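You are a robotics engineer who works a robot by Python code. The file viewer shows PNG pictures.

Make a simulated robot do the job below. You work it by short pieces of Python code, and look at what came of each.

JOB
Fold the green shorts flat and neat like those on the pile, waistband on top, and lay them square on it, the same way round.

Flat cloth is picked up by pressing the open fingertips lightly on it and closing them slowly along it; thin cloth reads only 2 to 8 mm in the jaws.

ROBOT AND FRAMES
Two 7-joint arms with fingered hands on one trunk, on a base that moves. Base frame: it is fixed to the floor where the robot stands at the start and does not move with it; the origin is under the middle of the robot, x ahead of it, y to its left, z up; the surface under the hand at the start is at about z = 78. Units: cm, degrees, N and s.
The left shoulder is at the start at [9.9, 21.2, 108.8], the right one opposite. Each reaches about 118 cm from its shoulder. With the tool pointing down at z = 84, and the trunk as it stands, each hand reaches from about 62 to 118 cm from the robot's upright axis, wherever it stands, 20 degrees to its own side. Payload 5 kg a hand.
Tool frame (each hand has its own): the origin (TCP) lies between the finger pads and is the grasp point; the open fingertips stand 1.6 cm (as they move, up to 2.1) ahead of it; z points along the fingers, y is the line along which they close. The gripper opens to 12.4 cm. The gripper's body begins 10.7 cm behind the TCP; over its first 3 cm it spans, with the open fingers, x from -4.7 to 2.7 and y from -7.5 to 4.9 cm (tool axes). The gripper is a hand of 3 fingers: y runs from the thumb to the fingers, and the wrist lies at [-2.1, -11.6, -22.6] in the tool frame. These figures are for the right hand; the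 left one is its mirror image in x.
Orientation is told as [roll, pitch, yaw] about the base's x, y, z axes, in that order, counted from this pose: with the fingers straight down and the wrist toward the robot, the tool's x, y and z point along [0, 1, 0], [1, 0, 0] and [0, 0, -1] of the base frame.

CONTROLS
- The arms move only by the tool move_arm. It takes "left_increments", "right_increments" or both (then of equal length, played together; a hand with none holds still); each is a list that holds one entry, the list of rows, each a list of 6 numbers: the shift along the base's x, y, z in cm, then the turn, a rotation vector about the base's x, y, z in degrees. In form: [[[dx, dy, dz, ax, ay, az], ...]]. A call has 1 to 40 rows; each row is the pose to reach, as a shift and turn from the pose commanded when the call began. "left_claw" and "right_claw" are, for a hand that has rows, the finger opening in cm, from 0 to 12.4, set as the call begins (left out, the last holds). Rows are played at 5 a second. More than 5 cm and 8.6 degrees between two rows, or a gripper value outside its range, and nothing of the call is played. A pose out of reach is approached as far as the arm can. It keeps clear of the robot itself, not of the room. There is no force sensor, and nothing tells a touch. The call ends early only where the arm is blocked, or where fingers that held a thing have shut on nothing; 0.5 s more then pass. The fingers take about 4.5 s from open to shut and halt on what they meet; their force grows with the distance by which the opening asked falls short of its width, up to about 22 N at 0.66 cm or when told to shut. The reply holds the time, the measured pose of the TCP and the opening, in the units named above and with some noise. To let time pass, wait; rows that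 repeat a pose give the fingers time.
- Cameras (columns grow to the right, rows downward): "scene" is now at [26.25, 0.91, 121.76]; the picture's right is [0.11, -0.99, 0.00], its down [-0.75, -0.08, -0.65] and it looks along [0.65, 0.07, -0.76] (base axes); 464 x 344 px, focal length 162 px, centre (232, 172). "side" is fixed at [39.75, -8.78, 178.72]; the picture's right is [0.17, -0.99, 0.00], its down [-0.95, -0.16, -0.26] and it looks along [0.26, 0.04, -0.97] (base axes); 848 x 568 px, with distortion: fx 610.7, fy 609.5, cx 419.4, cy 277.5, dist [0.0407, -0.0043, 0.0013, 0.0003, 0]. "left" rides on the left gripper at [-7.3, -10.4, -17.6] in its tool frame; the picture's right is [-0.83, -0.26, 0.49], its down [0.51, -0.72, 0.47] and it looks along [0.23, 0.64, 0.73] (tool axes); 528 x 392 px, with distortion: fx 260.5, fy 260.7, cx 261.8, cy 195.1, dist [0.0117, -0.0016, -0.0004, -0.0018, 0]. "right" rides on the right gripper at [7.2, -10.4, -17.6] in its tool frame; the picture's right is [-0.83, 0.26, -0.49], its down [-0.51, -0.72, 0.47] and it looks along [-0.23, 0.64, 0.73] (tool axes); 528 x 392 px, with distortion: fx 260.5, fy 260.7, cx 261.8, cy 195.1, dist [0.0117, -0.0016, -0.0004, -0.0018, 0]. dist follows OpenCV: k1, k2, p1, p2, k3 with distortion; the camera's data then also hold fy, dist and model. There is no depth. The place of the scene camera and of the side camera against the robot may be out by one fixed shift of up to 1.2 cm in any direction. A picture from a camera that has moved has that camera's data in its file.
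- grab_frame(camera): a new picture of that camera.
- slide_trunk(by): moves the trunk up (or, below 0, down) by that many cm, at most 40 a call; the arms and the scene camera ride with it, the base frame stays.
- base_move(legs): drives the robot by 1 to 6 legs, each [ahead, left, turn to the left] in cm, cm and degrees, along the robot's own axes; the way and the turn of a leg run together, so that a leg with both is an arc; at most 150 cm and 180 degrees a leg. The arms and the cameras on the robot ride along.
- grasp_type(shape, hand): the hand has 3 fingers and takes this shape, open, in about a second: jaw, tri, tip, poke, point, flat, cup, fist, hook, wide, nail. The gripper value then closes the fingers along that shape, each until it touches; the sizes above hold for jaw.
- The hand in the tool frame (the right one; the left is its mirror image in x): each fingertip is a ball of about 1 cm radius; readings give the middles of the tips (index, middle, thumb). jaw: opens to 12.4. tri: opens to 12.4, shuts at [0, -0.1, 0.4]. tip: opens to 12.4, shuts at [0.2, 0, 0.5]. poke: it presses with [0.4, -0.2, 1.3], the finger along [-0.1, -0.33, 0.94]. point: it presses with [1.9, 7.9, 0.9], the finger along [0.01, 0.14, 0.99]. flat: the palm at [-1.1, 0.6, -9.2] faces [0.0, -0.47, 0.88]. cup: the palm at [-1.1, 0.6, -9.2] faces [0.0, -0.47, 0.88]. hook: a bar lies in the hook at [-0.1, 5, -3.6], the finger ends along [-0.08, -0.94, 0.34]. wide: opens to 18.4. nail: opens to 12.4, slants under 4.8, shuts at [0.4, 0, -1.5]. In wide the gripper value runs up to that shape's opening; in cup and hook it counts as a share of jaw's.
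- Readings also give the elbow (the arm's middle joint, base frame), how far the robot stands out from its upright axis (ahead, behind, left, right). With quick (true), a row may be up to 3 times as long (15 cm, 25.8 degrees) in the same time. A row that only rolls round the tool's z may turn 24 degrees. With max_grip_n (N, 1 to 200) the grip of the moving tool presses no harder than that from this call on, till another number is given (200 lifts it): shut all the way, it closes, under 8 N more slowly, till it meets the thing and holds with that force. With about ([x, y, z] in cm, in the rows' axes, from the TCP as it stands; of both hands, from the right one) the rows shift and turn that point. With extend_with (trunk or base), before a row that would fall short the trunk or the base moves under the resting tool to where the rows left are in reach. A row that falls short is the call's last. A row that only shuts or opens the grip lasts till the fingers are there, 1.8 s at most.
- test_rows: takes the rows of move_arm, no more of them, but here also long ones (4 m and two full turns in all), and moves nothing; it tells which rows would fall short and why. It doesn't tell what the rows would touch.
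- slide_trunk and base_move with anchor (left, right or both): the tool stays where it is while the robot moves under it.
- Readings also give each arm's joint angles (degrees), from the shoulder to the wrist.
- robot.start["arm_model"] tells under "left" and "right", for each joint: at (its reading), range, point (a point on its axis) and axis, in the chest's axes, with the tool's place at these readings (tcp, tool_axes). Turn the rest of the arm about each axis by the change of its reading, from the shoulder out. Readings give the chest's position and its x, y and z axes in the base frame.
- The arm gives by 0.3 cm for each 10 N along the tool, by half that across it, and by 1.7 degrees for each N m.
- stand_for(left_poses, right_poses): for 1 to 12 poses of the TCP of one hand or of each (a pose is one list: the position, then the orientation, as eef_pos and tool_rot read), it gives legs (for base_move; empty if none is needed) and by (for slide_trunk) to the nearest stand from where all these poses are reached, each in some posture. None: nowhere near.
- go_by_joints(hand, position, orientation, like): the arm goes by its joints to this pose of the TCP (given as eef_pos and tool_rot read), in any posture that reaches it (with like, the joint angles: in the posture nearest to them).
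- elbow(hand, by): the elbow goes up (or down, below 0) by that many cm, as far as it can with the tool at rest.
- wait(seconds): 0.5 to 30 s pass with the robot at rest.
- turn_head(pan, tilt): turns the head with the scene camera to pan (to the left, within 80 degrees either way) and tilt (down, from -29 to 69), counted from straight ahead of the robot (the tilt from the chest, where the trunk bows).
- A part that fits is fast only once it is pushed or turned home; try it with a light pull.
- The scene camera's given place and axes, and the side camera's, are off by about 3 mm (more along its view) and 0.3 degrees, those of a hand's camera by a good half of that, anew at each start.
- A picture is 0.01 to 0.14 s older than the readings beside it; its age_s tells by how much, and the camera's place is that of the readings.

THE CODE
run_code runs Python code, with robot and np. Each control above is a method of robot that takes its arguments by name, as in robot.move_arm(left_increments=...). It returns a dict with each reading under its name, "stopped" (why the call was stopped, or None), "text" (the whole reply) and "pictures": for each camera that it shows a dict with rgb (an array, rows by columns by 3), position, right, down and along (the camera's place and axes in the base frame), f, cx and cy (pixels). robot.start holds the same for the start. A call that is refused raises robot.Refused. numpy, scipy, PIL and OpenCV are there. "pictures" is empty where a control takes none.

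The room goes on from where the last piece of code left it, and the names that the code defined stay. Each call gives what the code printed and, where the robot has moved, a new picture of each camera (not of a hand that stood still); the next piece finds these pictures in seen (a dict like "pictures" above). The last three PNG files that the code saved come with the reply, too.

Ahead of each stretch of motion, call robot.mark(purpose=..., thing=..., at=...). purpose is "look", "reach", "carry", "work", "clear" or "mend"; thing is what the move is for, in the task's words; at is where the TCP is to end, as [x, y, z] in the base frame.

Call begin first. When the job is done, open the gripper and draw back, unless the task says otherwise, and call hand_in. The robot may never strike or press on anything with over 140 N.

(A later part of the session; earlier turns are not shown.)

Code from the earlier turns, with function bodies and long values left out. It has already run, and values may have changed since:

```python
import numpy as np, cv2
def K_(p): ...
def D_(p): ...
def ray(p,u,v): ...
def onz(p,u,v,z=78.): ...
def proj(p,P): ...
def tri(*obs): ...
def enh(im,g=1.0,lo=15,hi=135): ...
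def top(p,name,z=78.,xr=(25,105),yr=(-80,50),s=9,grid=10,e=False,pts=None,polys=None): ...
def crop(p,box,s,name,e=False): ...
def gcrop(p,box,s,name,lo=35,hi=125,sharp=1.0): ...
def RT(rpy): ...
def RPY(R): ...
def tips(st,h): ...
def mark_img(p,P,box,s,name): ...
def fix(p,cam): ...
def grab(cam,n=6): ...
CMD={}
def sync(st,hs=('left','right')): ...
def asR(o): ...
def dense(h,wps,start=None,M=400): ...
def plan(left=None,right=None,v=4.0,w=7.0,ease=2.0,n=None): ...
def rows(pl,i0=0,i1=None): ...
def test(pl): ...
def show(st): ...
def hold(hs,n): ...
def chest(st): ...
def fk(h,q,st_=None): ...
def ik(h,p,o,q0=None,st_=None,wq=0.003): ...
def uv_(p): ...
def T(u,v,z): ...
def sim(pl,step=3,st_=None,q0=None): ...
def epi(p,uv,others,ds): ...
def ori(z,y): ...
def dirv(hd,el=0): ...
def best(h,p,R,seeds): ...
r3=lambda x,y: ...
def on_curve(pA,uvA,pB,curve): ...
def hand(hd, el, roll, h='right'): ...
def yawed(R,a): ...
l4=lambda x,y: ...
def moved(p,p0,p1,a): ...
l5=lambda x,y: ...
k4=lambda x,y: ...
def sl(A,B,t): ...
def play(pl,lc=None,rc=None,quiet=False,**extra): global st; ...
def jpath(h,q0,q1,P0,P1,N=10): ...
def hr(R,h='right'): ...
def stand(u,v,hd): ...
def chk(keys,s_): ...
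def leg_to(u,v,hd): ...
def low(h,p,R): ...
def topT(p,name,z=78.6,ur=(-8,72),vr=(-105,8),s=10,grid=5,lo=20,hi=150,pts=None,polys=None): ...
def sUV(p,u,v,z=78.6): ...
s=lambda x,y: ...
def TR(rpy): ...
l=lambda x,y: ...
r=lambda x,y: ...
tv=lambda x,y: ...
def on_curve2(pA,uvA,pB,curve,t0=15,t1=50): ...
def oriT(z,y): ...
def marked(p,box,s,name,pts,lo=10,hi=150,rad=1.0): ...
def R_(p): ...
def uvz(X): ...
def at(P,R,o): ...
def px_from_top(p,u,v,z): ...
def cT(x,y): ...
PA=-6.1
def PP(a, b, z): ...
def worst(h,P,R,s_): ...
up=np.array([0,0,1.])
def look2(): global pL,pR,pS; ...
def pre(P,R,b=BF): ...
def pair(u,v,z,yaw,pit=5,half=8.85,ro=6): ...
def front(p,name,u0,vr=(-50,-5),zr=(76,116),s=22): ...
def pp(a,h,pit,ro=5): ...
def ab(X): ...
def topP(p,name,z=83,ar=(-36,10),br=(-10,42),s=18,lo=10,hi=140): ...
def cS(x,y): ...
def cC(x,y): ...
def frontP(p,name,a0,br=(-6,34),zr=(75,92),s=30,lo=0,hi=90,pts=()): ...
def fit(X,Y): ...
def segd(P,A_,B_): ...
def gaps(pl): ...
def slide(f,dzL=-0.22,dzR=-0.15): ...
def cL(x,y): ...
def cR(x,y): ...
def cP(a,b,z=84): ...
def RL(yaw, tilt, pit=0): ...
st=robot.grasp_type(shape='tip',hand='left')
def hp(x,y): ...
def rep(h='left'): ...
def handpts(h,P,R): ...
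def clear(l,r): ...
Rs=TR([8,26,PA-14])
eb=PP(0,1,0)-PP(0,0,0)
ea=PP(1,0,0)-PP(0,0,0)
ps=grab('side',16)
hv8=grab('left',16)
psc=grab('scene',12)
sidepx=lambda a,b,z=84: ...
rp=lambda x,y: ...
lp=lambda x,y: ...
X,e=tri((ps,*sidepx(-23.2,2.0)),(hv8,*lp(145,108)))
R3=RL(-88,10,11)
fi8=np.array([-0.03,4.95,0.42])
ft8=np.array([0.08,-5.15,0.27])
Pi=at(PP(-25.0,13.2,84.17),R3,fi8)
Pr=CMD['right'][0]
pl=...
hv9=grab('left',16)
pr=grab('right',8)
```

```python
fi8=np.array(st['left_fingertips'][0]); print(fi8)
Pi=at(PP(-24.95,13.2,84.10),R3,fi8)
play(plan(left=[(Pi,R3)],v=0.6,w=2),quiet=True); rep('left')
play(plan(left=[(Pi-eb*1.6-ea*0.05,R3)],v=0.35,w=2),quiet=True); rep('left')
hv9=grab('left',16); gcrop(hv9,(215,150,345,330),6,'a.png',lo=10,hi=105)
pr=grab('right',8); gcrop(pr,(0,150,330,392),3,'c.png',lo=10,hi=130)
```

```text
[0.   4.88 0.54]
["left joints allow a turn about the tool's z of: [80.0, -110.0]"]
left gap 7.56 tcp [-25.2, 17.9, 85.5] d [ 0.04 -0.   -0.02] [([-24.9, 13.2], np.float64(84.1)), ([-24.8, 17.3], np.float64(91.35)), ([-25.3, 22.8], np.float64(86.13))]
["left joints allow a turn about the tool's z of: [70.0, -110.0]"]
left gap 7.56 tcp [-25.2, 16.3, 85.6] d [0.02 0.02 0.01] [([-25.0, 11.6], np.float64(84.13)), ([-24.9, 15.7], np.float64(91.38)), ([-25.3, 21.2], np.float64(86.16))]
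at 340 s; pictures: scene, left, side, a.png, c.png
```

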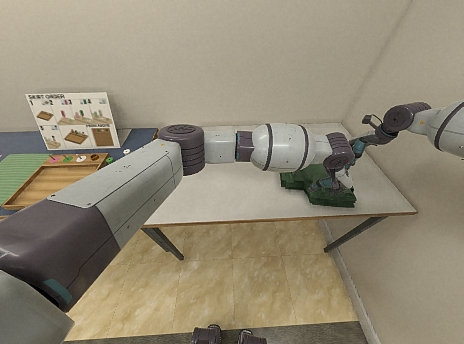

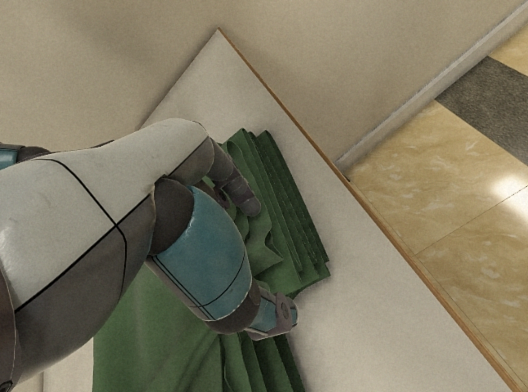

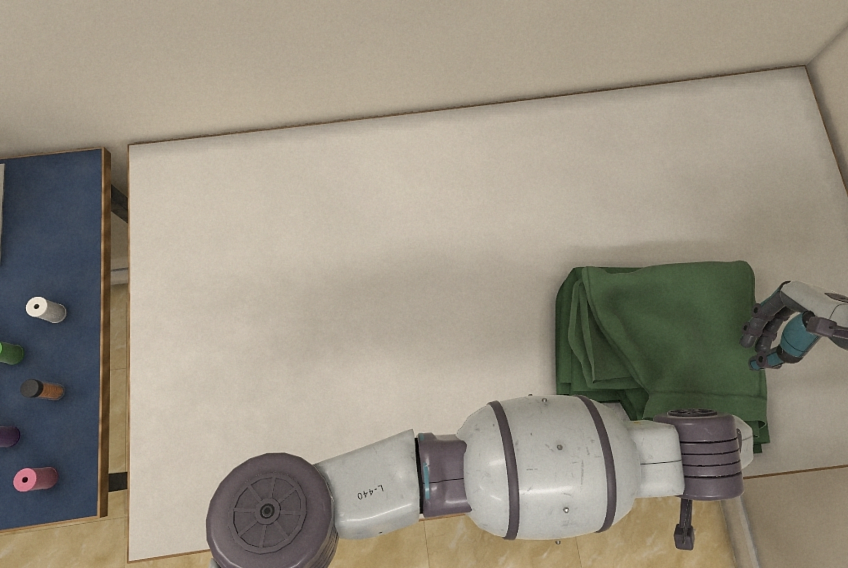

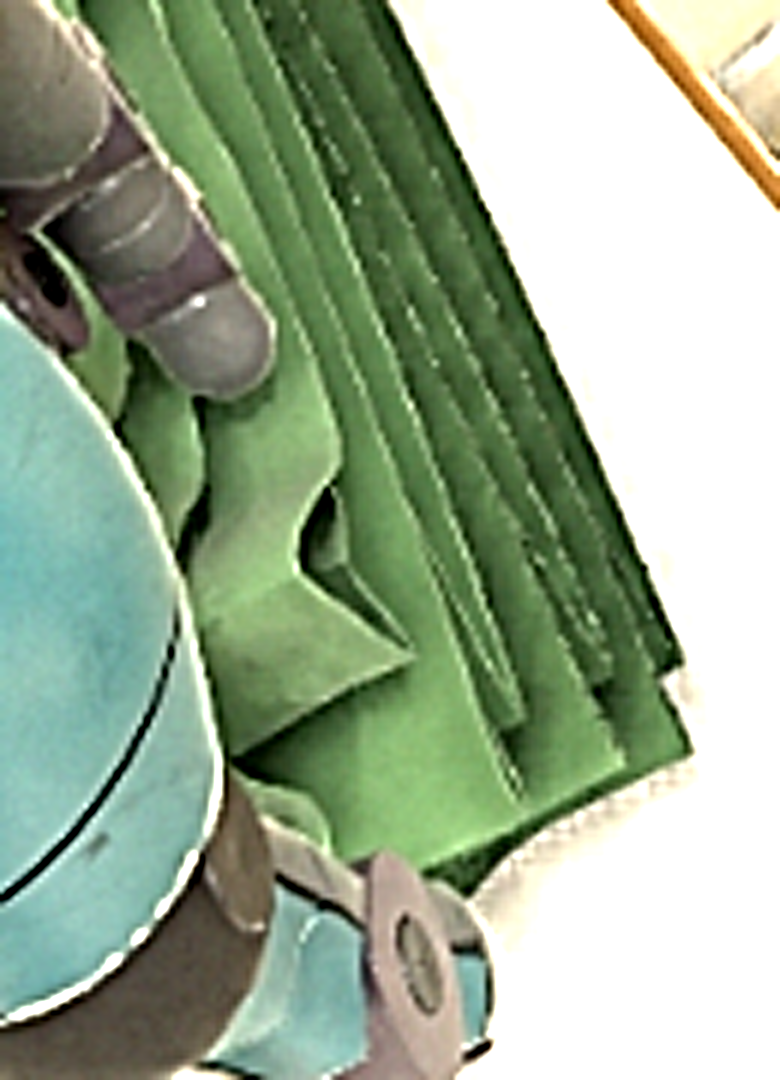

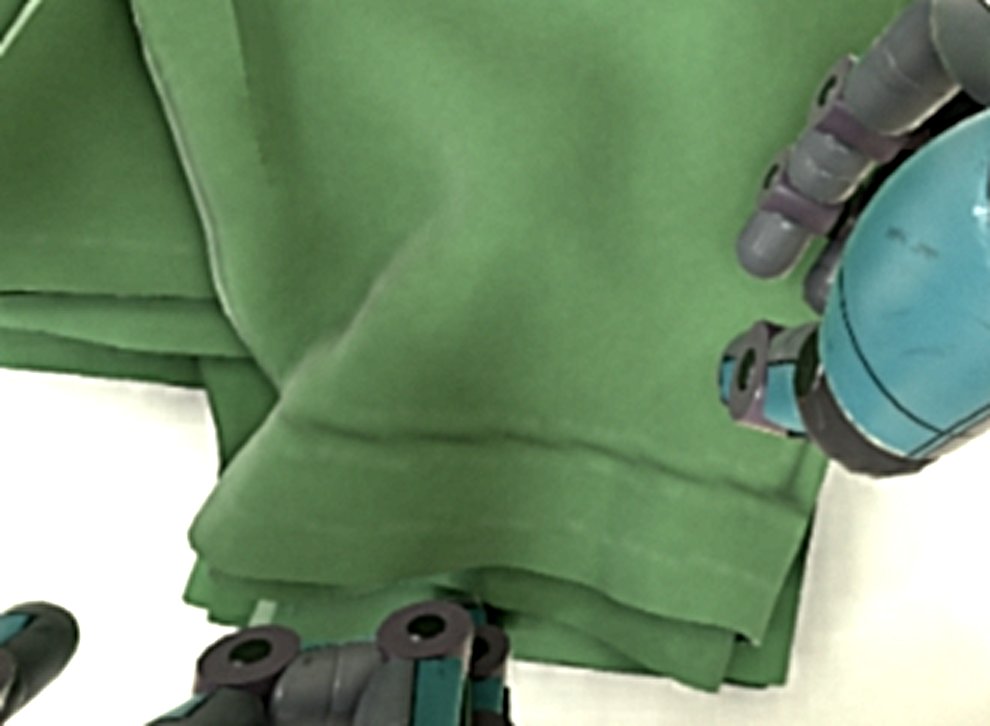

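```python
play(plan(left=[(Pi-eb*3.6-ea*0.15-up*0.03,R3)],v=0.35,w=2),quiet=True); rep('left')
hv9=grab('left',16); gcrop(hv9,(205,130,345,330),5,'a.png',lo=10,hi=105)
pr=grab('right',8); gcrop(pr,(0,150,330,392),3,'c.png',lo=10,hi=130)
psc=grab('scene'); gcrop(psc,(275,140,372,212),11,'b.png',lo=10,hi=140)
```

```text
["left joints allow a turn about the tool's z of: [60.0, -120.0]"]
left gap 7.56 tcp [-25.3, 14.3, 85.6] d [ 0.06 -0.02  0.09] [([-25.0, 9.6], np.float64(84.18)), ([-24.9, 13.6], np.float64(91.43)), ([-25.4, 19.2], np.float64(86.21))]
at 342 s; pictures: scene, left, side, a.png, c.png, b.png
```

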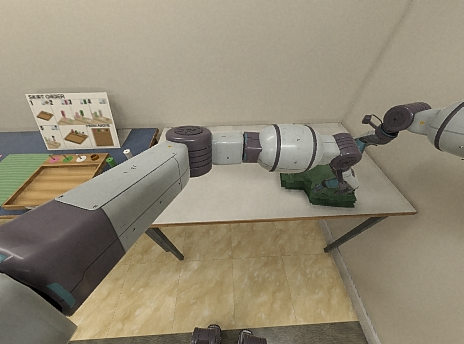

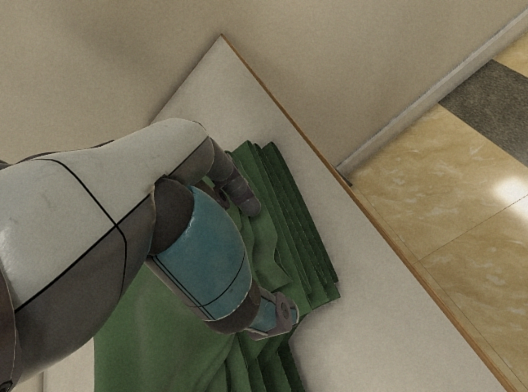

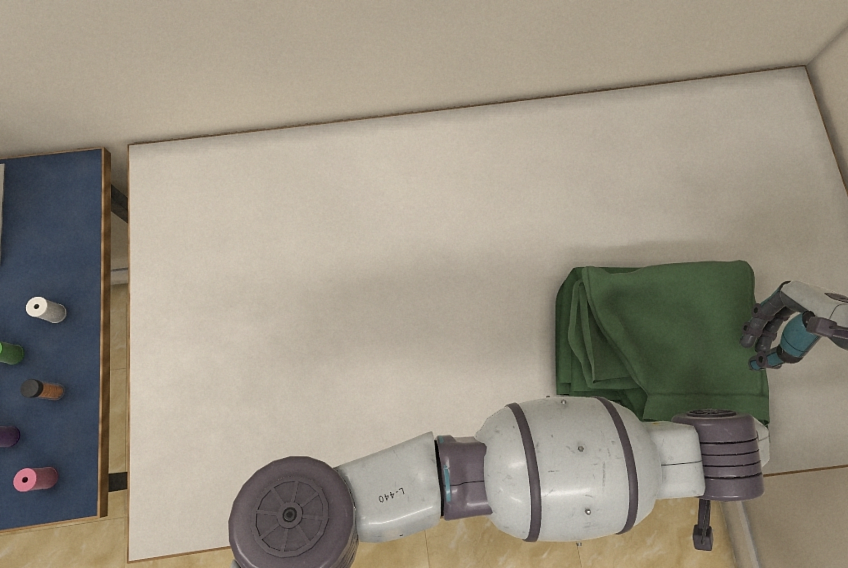

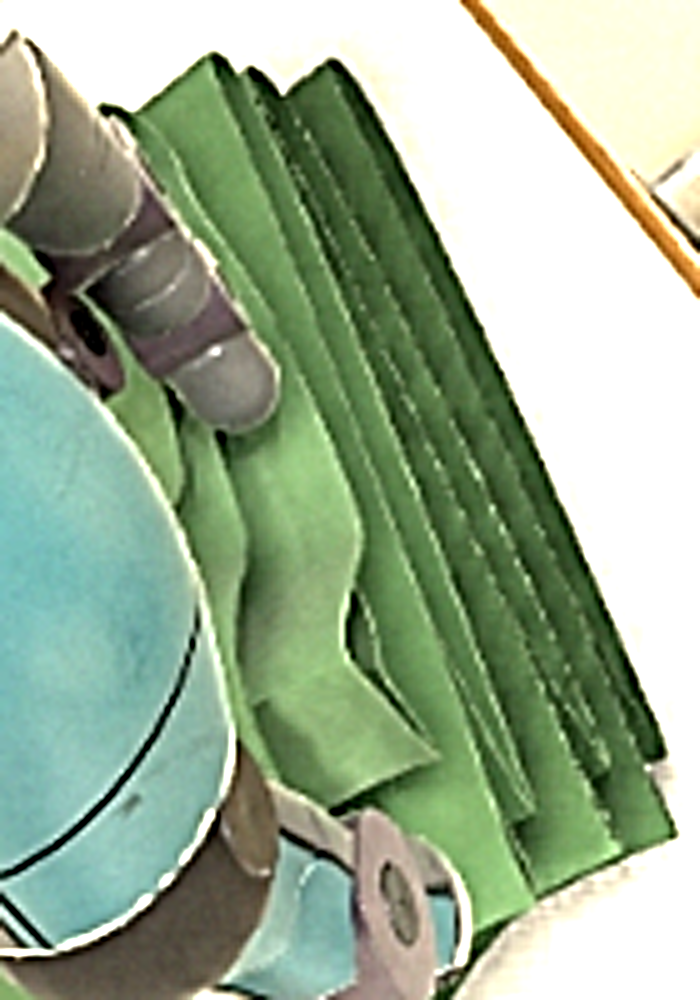

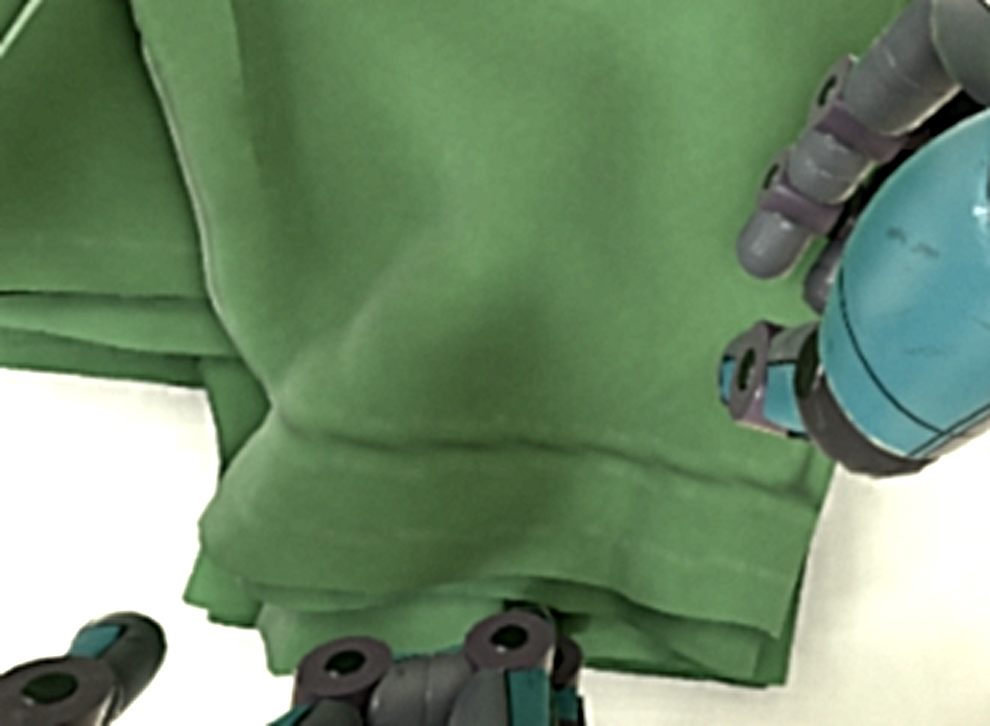

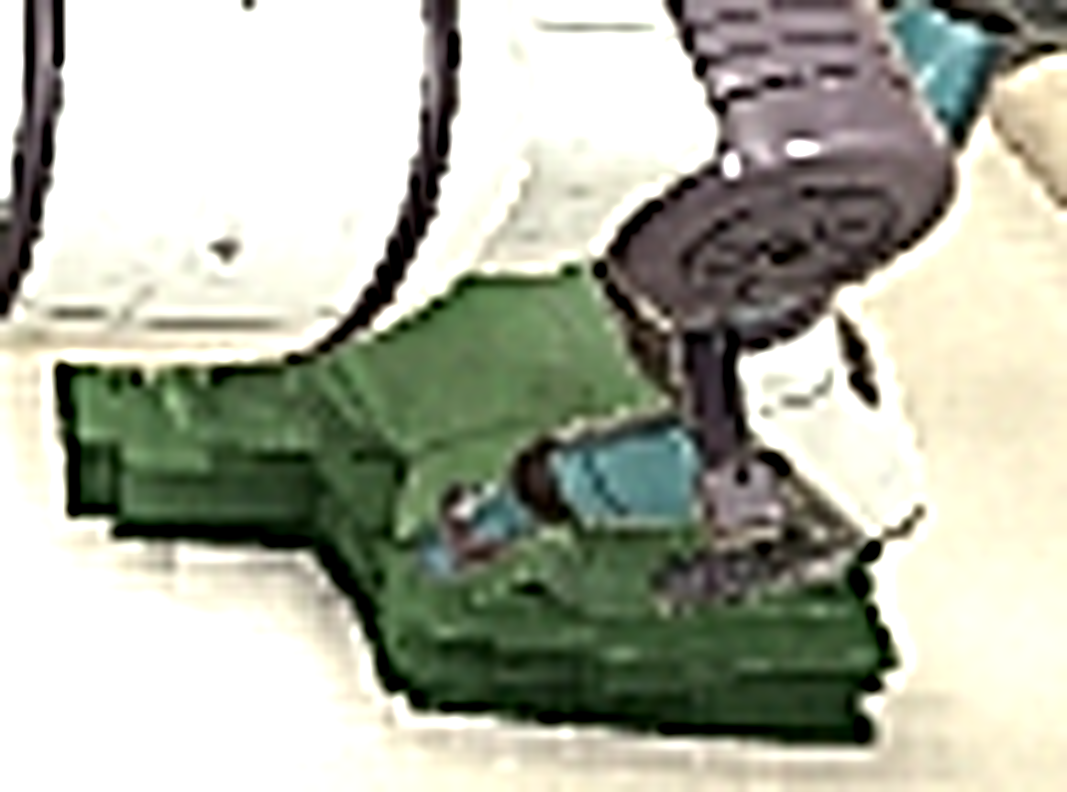

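```python
play(plan(left=[(Pi-eb*4.5-ea*0.2-up*0.03,R3)],v=0.35,w=2),quiet=True); rep('left')
hvA=grab('left',12); gcrop(hvA,(205,130,345,330),5,'a.png',lo=10,hi=105)
Pq=CMD['left'][0]; Pr=CMD['right'][0]
robot.mark(purpose='clear',thing='green shorts: lift the hands off',at=[float(x) for x in PP(-31,30,93)])
pl=plan(left=[(Pq+up*2.2-ea*0.6,R3),(PP(-29,19,91),RL(-80,8,4)),(PP(-31,31,93),RL(-62,4,-6))],right=[(Pr+up*1.5+ea*1,Rs),(PP(-9,3,95),TR([4,18,PA-12])),(PP(-6,1,98),TR([2,12,PA-10]))],v=2.2,w=4)
test(pl); print(min(clear(l,r)[0] for l,r in zip(pl['left'],pl['right'])),worst('right',*pl['right'][-1],st))
play(pl,quiet=True); print(uv_(st['right_elbow']))
ps=grab('side',12); topP(ps,'b.png',z=84)
hvB=grab('left',12); gcrop(hvB,(130,100,430,340),3.5,'c.png',lo=10,hi=115)
```

```text
["left joints allow a turn about the tool's z of: [60.0, -110.0]"]
left gap 7.56 tcp [-25.4, 13.4, 85.6] d [0.05 0.   0.11] [([-25.1, 8.7], np.float64(84.2)), ([-25.0, 12.8], np.float64(91.45)), ([-25.5, 18.3], np.float64(86.23))]
13 rows: every row is in reach
left fingertips at the last pose, as now bent (base frame): [[41.8, -35.9, 93.0], [38.7, -30.7, 98.7], [35.6, -28.3, 92.2]]
right fingertips at the last pose, as now bent (base frame): [[70.3, -56.1, 97.2], [70.2, -58.6, 97.1], [66.9, -57.0, 98.0]]
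6.3 (np.float64(74.92292087735721), np.float64(-103.85890614238912))
["left joints allow a turn about the tool's z of: [210.0, -70.0]", "right joints allow a turn about the tool's z of: [140.0, -10.0]"]
[ -25.55744505 -103.33340749]
at 346 s; pictures: scene, right, left, side, a.png, b.png, c.png
```

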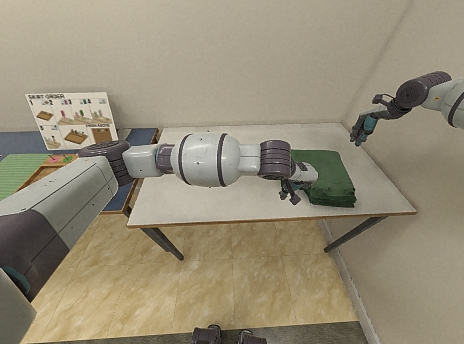

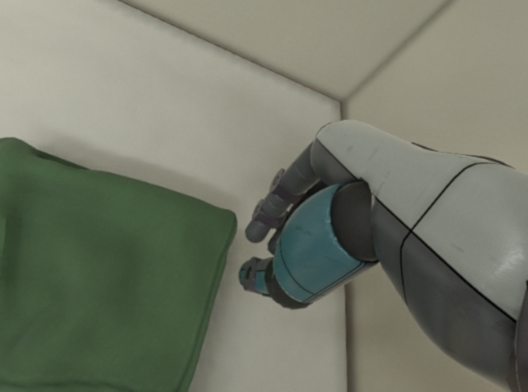

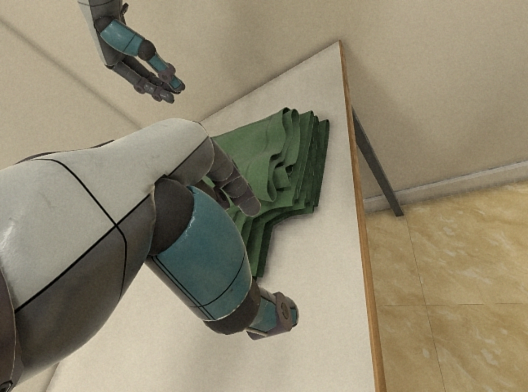

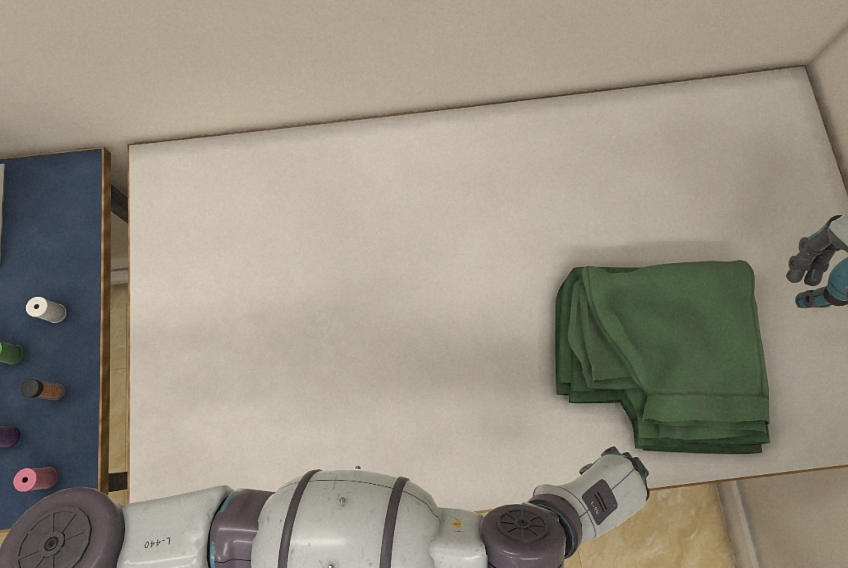

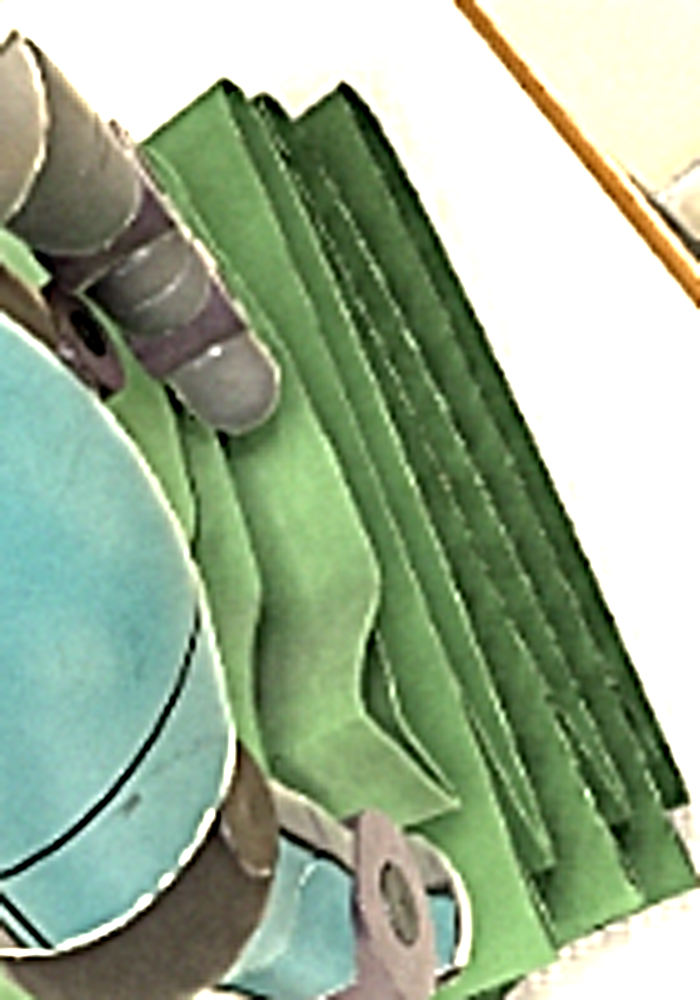

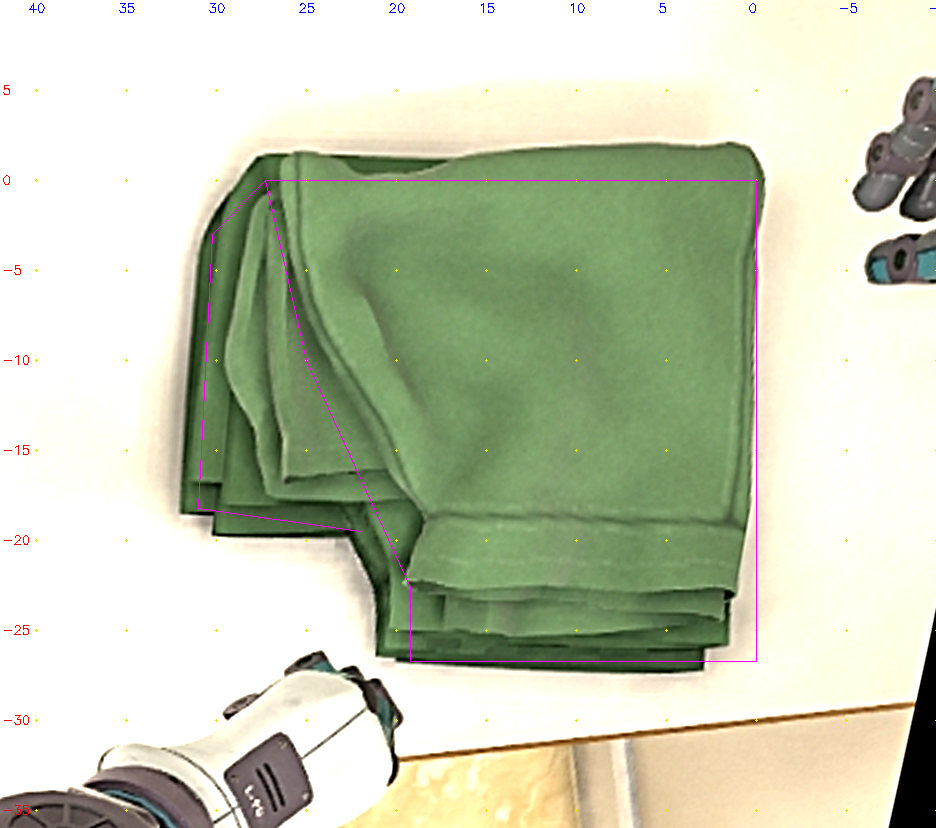

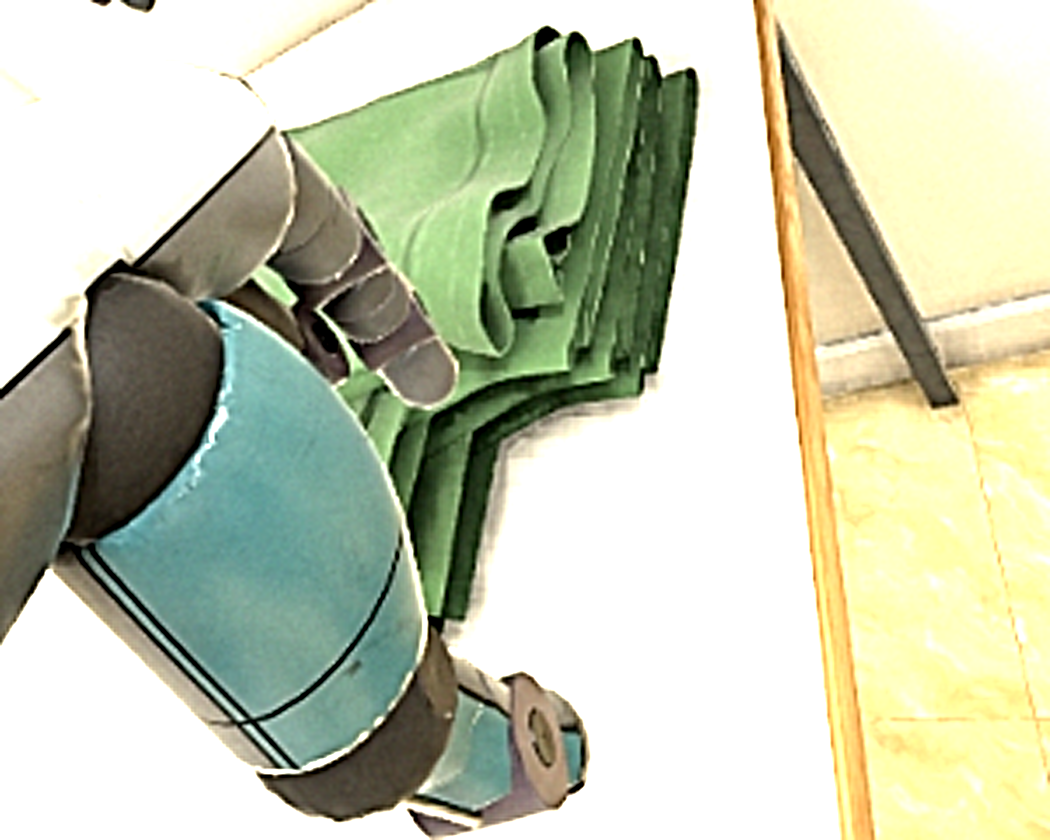

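```python
hvB=grab('left',24); psc=grab('scene',16)
gcrop(hvB,(235,100,335,220),8,'a.png',lo=10,hi=105)
frontP(hvB,'b.png',-23.2,br=(-2,24),zr=(79,91),s=40,lo=0,hi=100)
frontP(psc,'c.png',-22.8,br=(-4,26),zr=(77,92),s=34,lo=0,hi=110)
print(ab(hvB['position']))
```

```text
[-44.1, 38.0, 109.0]
at 346 s; pictures: a.png, b.png, c.png
```

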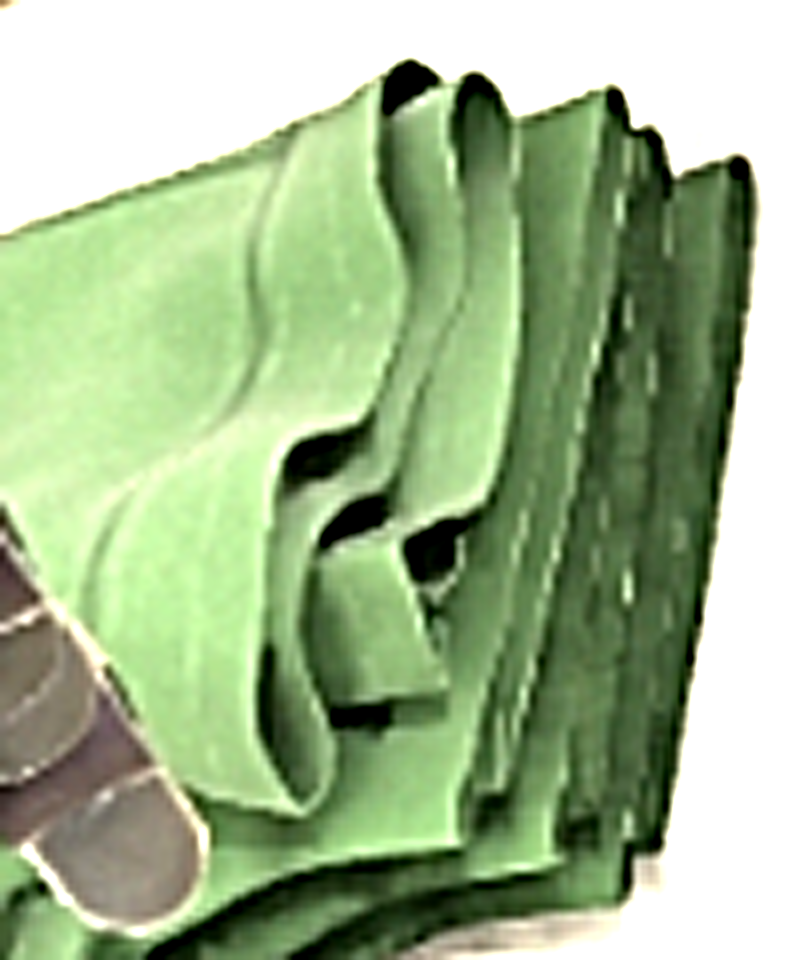

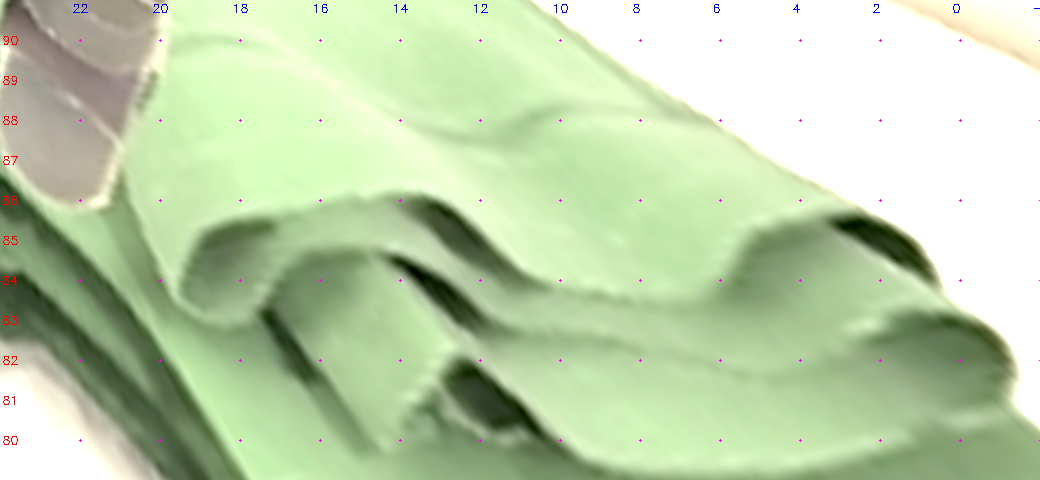

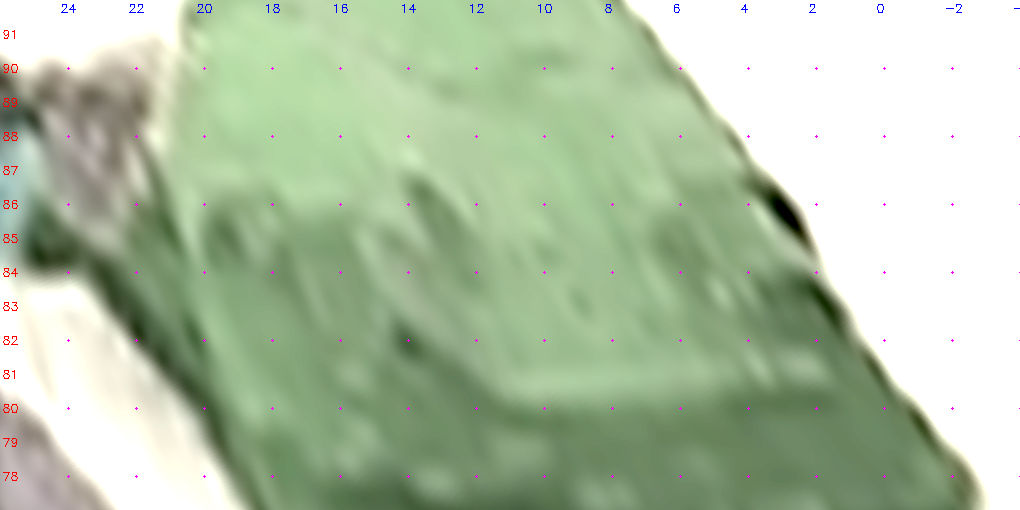

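```python
Pk=PP(-20,49,91); Rk=TR([-3,-22,PA-42])
c,w=low('left',Pk,Rk); print(ab(c),ab(w))
# where would the pile appear in the left camera?
def campic(P,R):
    p=dict(hvB); p['position']=P+R@np.array([-7.3,-10.4,-17.6]); p['right']=R@np.array([-0.83,-0.26,0.49]); p['down']=R@np.array([0.51,-0.72,0.47]); p['along']=R@np.array([0.23,0.64,0.73]); return p
pts=np.array([PP(1,27,85),PP(1,1,85),PP(-24,1,85),PP(-24,19,85),PP(-17,30,83)])
for Pk,Rk in [(PP(-20,49,91),TR([-3,-22,PA-42])),(PP(-14,49,88),TR([-3,-25,PA-40])),(PP(-8,47,88),TR([-3,-25,PA-45])),(PP(-10,48,87),TR([5,-25,PA-42]))]:
    p=campic(Pk,Rk); print(ab(p['position']),proj(p,pts).round().tolist(),best('left',Pk,Rk,[np.array(st['left_joint angles'])]))
```

```text
[-36.4, 55.3, 103.7] [-32.1, 64.3, 107.5]
[-36.4, 55.2, 103.8] [[276.0, 159.0], [338.0, 90.0], [471.0, 46.0], [439.0, 107.0], [359.0, 175.0]] q[73, 47, -72, 121, 26, -43, 46] elb[8, 38, 107] wr[31, 0, 107]
[-31.1, 55.1, 99.9] [[299.0, 147.0], [369.0, 76.0], [543.0, 10.0], [513.0, 73.0], [407.0, 158.0]] q[70, 44, -70, 112, 23, -36, 44] elb[8, 36, 105] wr[36, 1, 103]
[-24.5, 54.5, 99.9] [[309.0, 155.0], [372.0, 79.0], [564.0, 4.0], [564.0, 62.0], [451.0, 162.0]] q[78, 40, -75, 101, 37, -28, 33] elb[13, 34, 107] wr[44, 2, 103]
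[-28.2, 52.5, 97.9] [[312.0, 134.0], [384.0, 44.0], [606.0, -79.0], [583.0, -0.0], [446.0, 129.0]] q[72, 40, -71, 107, 17, -39, 43] elb[11, 33, 104] wr[39, -1, 103]
at 346 s; pictures: none, as the robot has not moved
```

```python
Pk=PP(-20,49,91); Rk=TR([-3,-22,PA-42])
robot.mark(purpose='clear',thing='green shorts: draw the left hand back',at=[float(x) for x in Pk])
pl=plan(left=[(PP(-27,41,93),RL(-52,1,-14)),(Pk,Rk)],v=3,w=5)
play(pl,quiet=True)
hvC=grab('left',16); gcrop(hvC,(255,20,505,210),4.2,'a.png',lo=10,hi=115)
psc=grab('scene',12); gcrop(psc,(272,140,368,212),11,'b.png',lo=10,hi=120)
ps=grab('side',12); topP(ps,'c.png',z=84,lo=40,hi=115)
```

```text
["left joints allow a turn about the tool's z of: [30.0, -90.0]"]
at 349 s; pictures: scene, left, side, a.png, b.png, c.png
```

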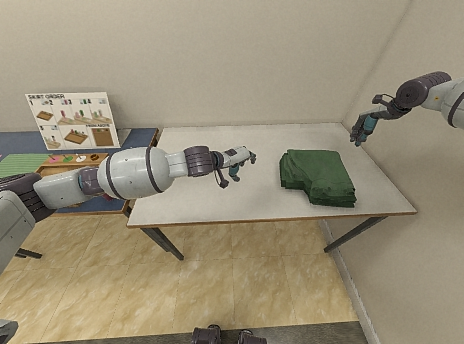

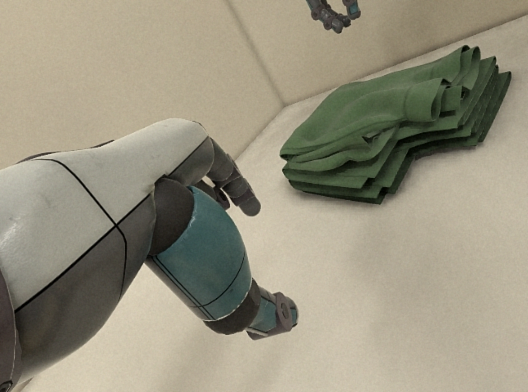

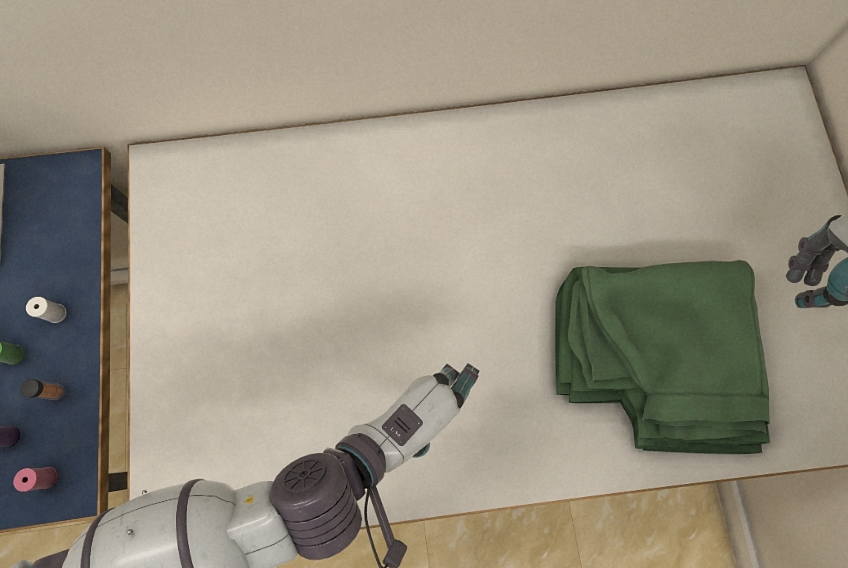

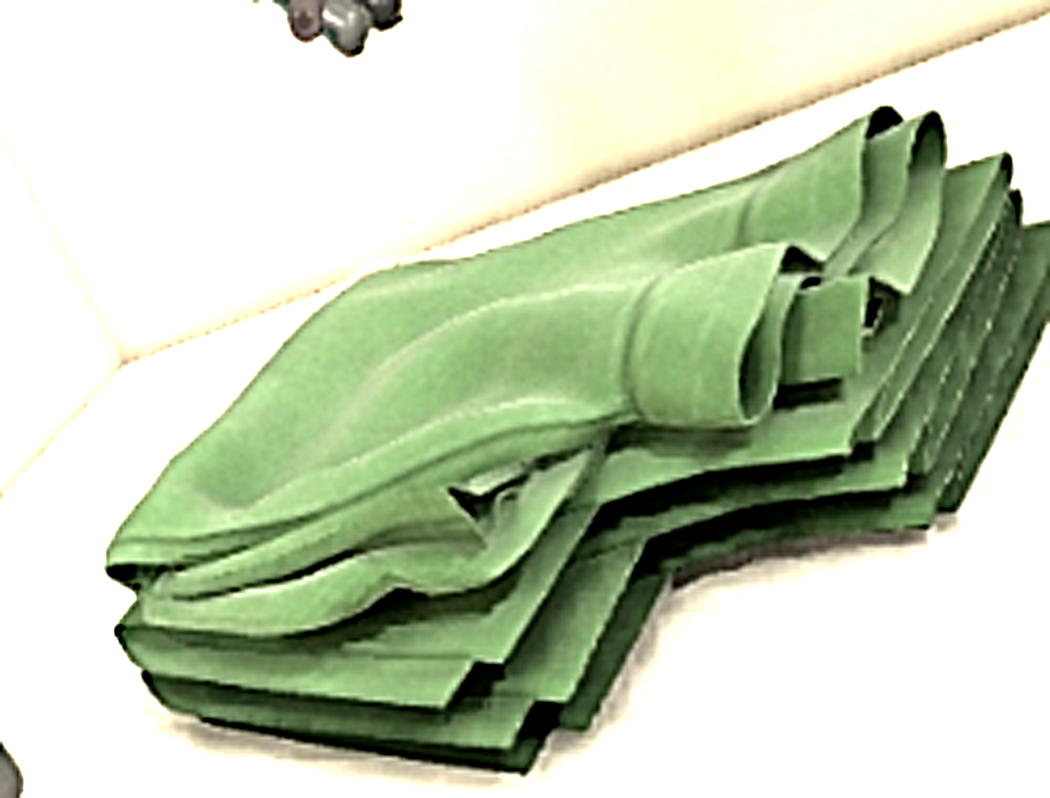

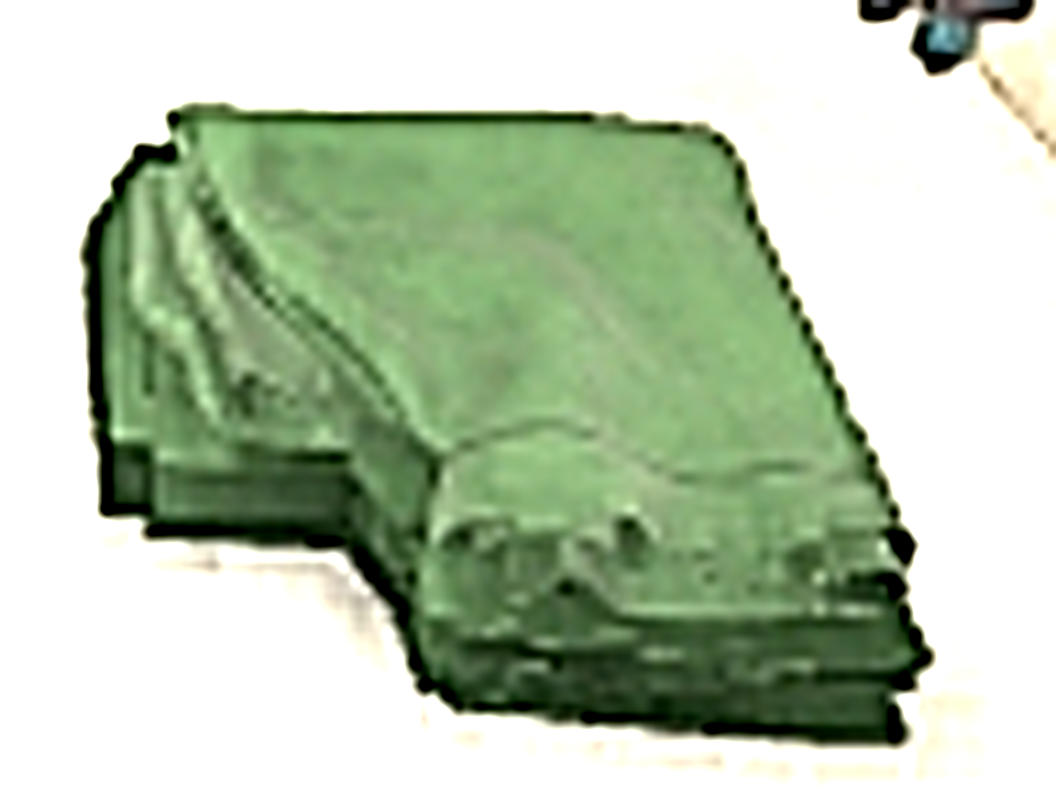

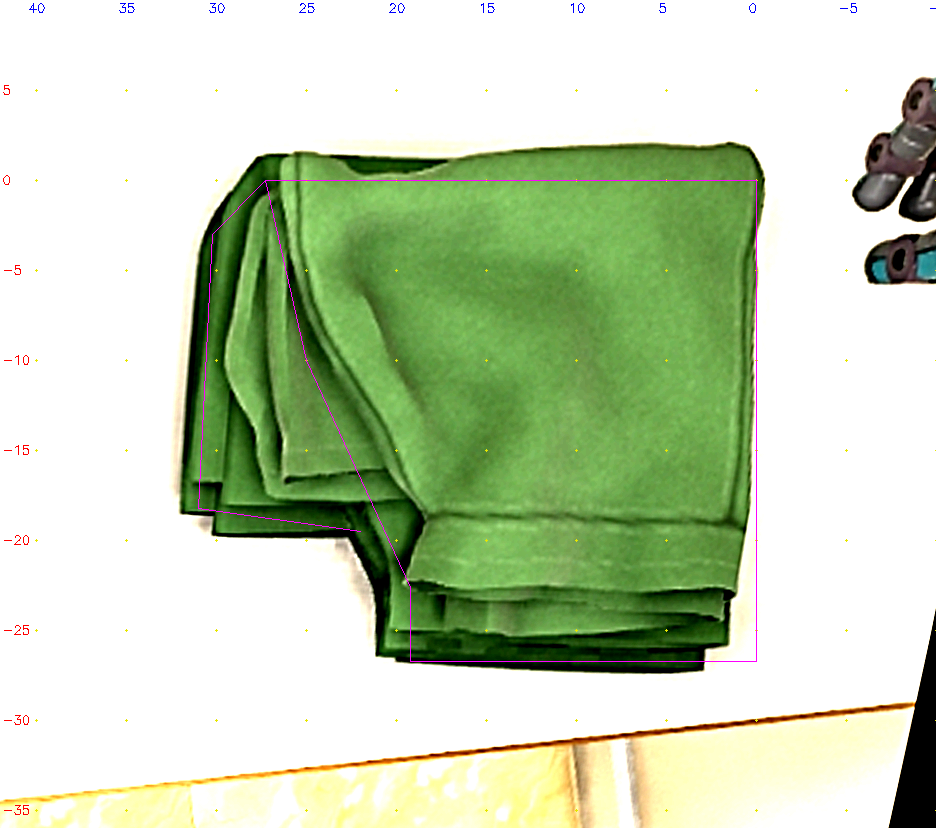

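```python
cp=lambda x,y:(255+x/4.2-.5,20+y/4.2-.5)
for nm,xy in [('sil1',(430,335)),('sil2',(490,305)),('sil3',(560,292)),('sil4',(650,283)),('band',(785,245)),('farR',(370,275)),('rightmid',(600,220)),('bandR',(880,108))]:
    print(nm,[ab(onz(hvC,*cp(*xy),z)) for z in (85,86,87,88)])
sp=lambda x,y:(272+x/11-.5,140+y/11-.5)
for nm,xy in [('s1',(400,225)),('s2',(520,238)),('s3',(590,295)),('s4',(640,350)),('bandseam top',(545,422)),('bandseam low',(690,480))]:
    print(nm,[ab(onz(psc,*sp(*xy),z)) for z in (85,86,87,88)])
for a_,b_ in [(-5.5,14),(-7,10),(-10,8.8),(-13,8),(-18.4,14.5),(-18.8,7)]:
    print((a_,b_),[ab(onz(ps,*proj(ps,np.array([PP(a_,b_,84)]))[0],z)) for z in (85,86,87,88)])
```

```text
sil1 [[-7.9, 9.5, 85.0], [-9.4, 11.9, 86.0], [-10.8, 14.3, 87.0], [-12.3, 16.7, 88.0]]
sil2 [[-10.1, 8.0, 85.0], [-11.5, 10.5, 86.0], [-12.9, 13.0, 87.0], [-14.3, 15.5, 88.0]]
sil3 [[-13.6, 8.7, 85.0], [-14.8, 11.2, 86.0], [-16.0, 13.6, 87.0], [-17.1, 16.1, 88.0]]
sil4 [[-17.6, 10.3, 85.0], [-18.6, 12.6, 86.0], [-19.6, 15.0, 87.0], [-20.6, 17.4, 88.0]]
band [[-22.1, 10.1, 85.0], [-22.9, 12.5, 86.0], [-23.6, 14.9, 87.0], [-24.3, 17.3, 88.0]]
farR [[0.8, -1.2, 85.0], [-1.2, 1.8, 86.0], [-3.1, 4.8, 87.0], [-5.1, 7.8, 88.0]]
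rightmid [[-12.8, 1.8, 85.0], [-14.1, 4.6, 86.0], [-15.3, 7.5, 87.0], [-16.5, 10.3, 88.0]]
bandR [[-22.8, -0.6, 85.0], [-23.5, 2.4, 86.0], [-24.2, 5.4, 87.0], [-24.9, 8.3, 88.0]]
s1 [[-5.3, 17.4, 85.0], [-6.4, 18.0, 86.0], [-7.4, 18.6, 87.0], [-8.4, 19.2, 88.0]]
s2 [[-5.9, 12.2, 85.0], [-6.9, 12.9, 86.0], [-7.9, 13.6, 87.0], [-9.0, 14.3, 88.0]]
s3 [[-9.3, 10.2, 85.0], [-10.3, 10.9, 86.0], [-11.2, 11.6, 87.0], [-12.2, 12.4, 88.0]]
s4 [[-12.4, 9.1, 85.0], [-13.4, 9.8, 86.0], [-14.3, 10.6, 87.0], [-15.2, 11.3, 88.0]]
bandseam top [[-16.7, 14.3, 85.0], [-17.5, 15.0, 86.0], [-18.3, 15.6, 87.0], [-19.2, 16.3, 88.0]]
bandseam low [[-19.4, 9.4, 85.0], [-20.2, 10.2, 86.0], [-21.0, 10.9, 87.0], [-21.8, 11.6, 88.0]]
(-5.5, 14) [[-5.7, 14.4, 85.0], [-5.9, 14.8, 86.0], [-6.1, 15.2, 87.0], [-6.3, 15.6, 88.0]]
(-7, 10) [[-7.2, 10.5, 85.0], [-7.4, 10.9, 86.0], [-7.6, 11.4, 87.0], [-7.8, 11.8, 88.0]]
(-10, 8.8) [[-10.2, 9.3, 85.0], [-10.3, 9.7, 86.0], [-10.5, 10.2, 87.0], [-10.7, 10.7, 88.0]]
(-13, 8) [[-13.1, 8.5, 85.0], [-13.3, 8.9, 86.0], [-13.4, 9.4, 87.0], [-13.5, 9.9, 88.0]]
(-18.4, 14.5) [[-18.5, 14.9, 85.0], [-18.5, 15.3, 86.0], [-18.6, 15.7, 87.0], [-18.7, 16.1, 88.0]]
(-18.8, 7) [[-18.9, 7.5, 85.0], [-18.9, 8.0, 86.0], [-19.0, 8.5, 87.0], [-19.1, 8.9, 88.0]]
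at 349 s; pictures: none, as the robot has not moved
```

```python
R4=RL(-89,6,-1.9); fi6=np.array([-0.04,3.7,0.47]); ft6=np.array([0.05,-3.95,0.31])
Ps=at(PP(-20.8,9.6,84.45),R4,fi6); print(ab(Ps),ab(Ps+R4@ft6),(Ps+R4@ft6)[2])
robot.mark(purpose='mend',thing='green shorts: spread the waistband flat',at=[float(x) for x in Ps])
pl=plan(left=[(PP(-21,32,94),RL(-62,2,-11)),(PP(-21,16.5,91),RL(-85,5,-3)),(Ps+up*3.6,R4)],v=3,w=5)
test(pl); print(min(clear(l,CMD['right'])[0] for l in pl['left']))
play(pl,lc=5.6,quiet=True); rep('left'); print(st['left_fingertips'])
h1=grab('left',12); marked(h1,(195,150,345,350),5,'a.png',[PP(-20.8,9.6,84),PP(-20.9,17.2,85.7)],lo=10,hi=105,rad=0.5)
```

```text
[-20.9, 13.3, 84.8] [-20.9, 17.3, 84.4] 84.36480129458796
15 rows: every row is in reach
left fingertips at the last pose, as now bent (base frame): [[52.9, -52.4, 88.1], [52.4, -46.8, 94.2], [50.9, -42.7, 87.9]]
10.5
["left joints allow a turn about the tool's z of: [70.0, -140.0]"]
left gap 5.52 tcp [-20.8, 13.3, 88.4] d [ 0.09  0.01 -0.01] [([-20.7, 9.4], np.float64(87.96)), ([-20.1, 13.9], np.float64(94.19)), ([-20.8, 17.2], np.float64(88.02))]
[[-0.05, 3.86, 0.55], [1.28, -0.41, -5.71], [0.01, -3.87, 0.25]]
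at 352 s; pictures: scene, left, side, a.png
```

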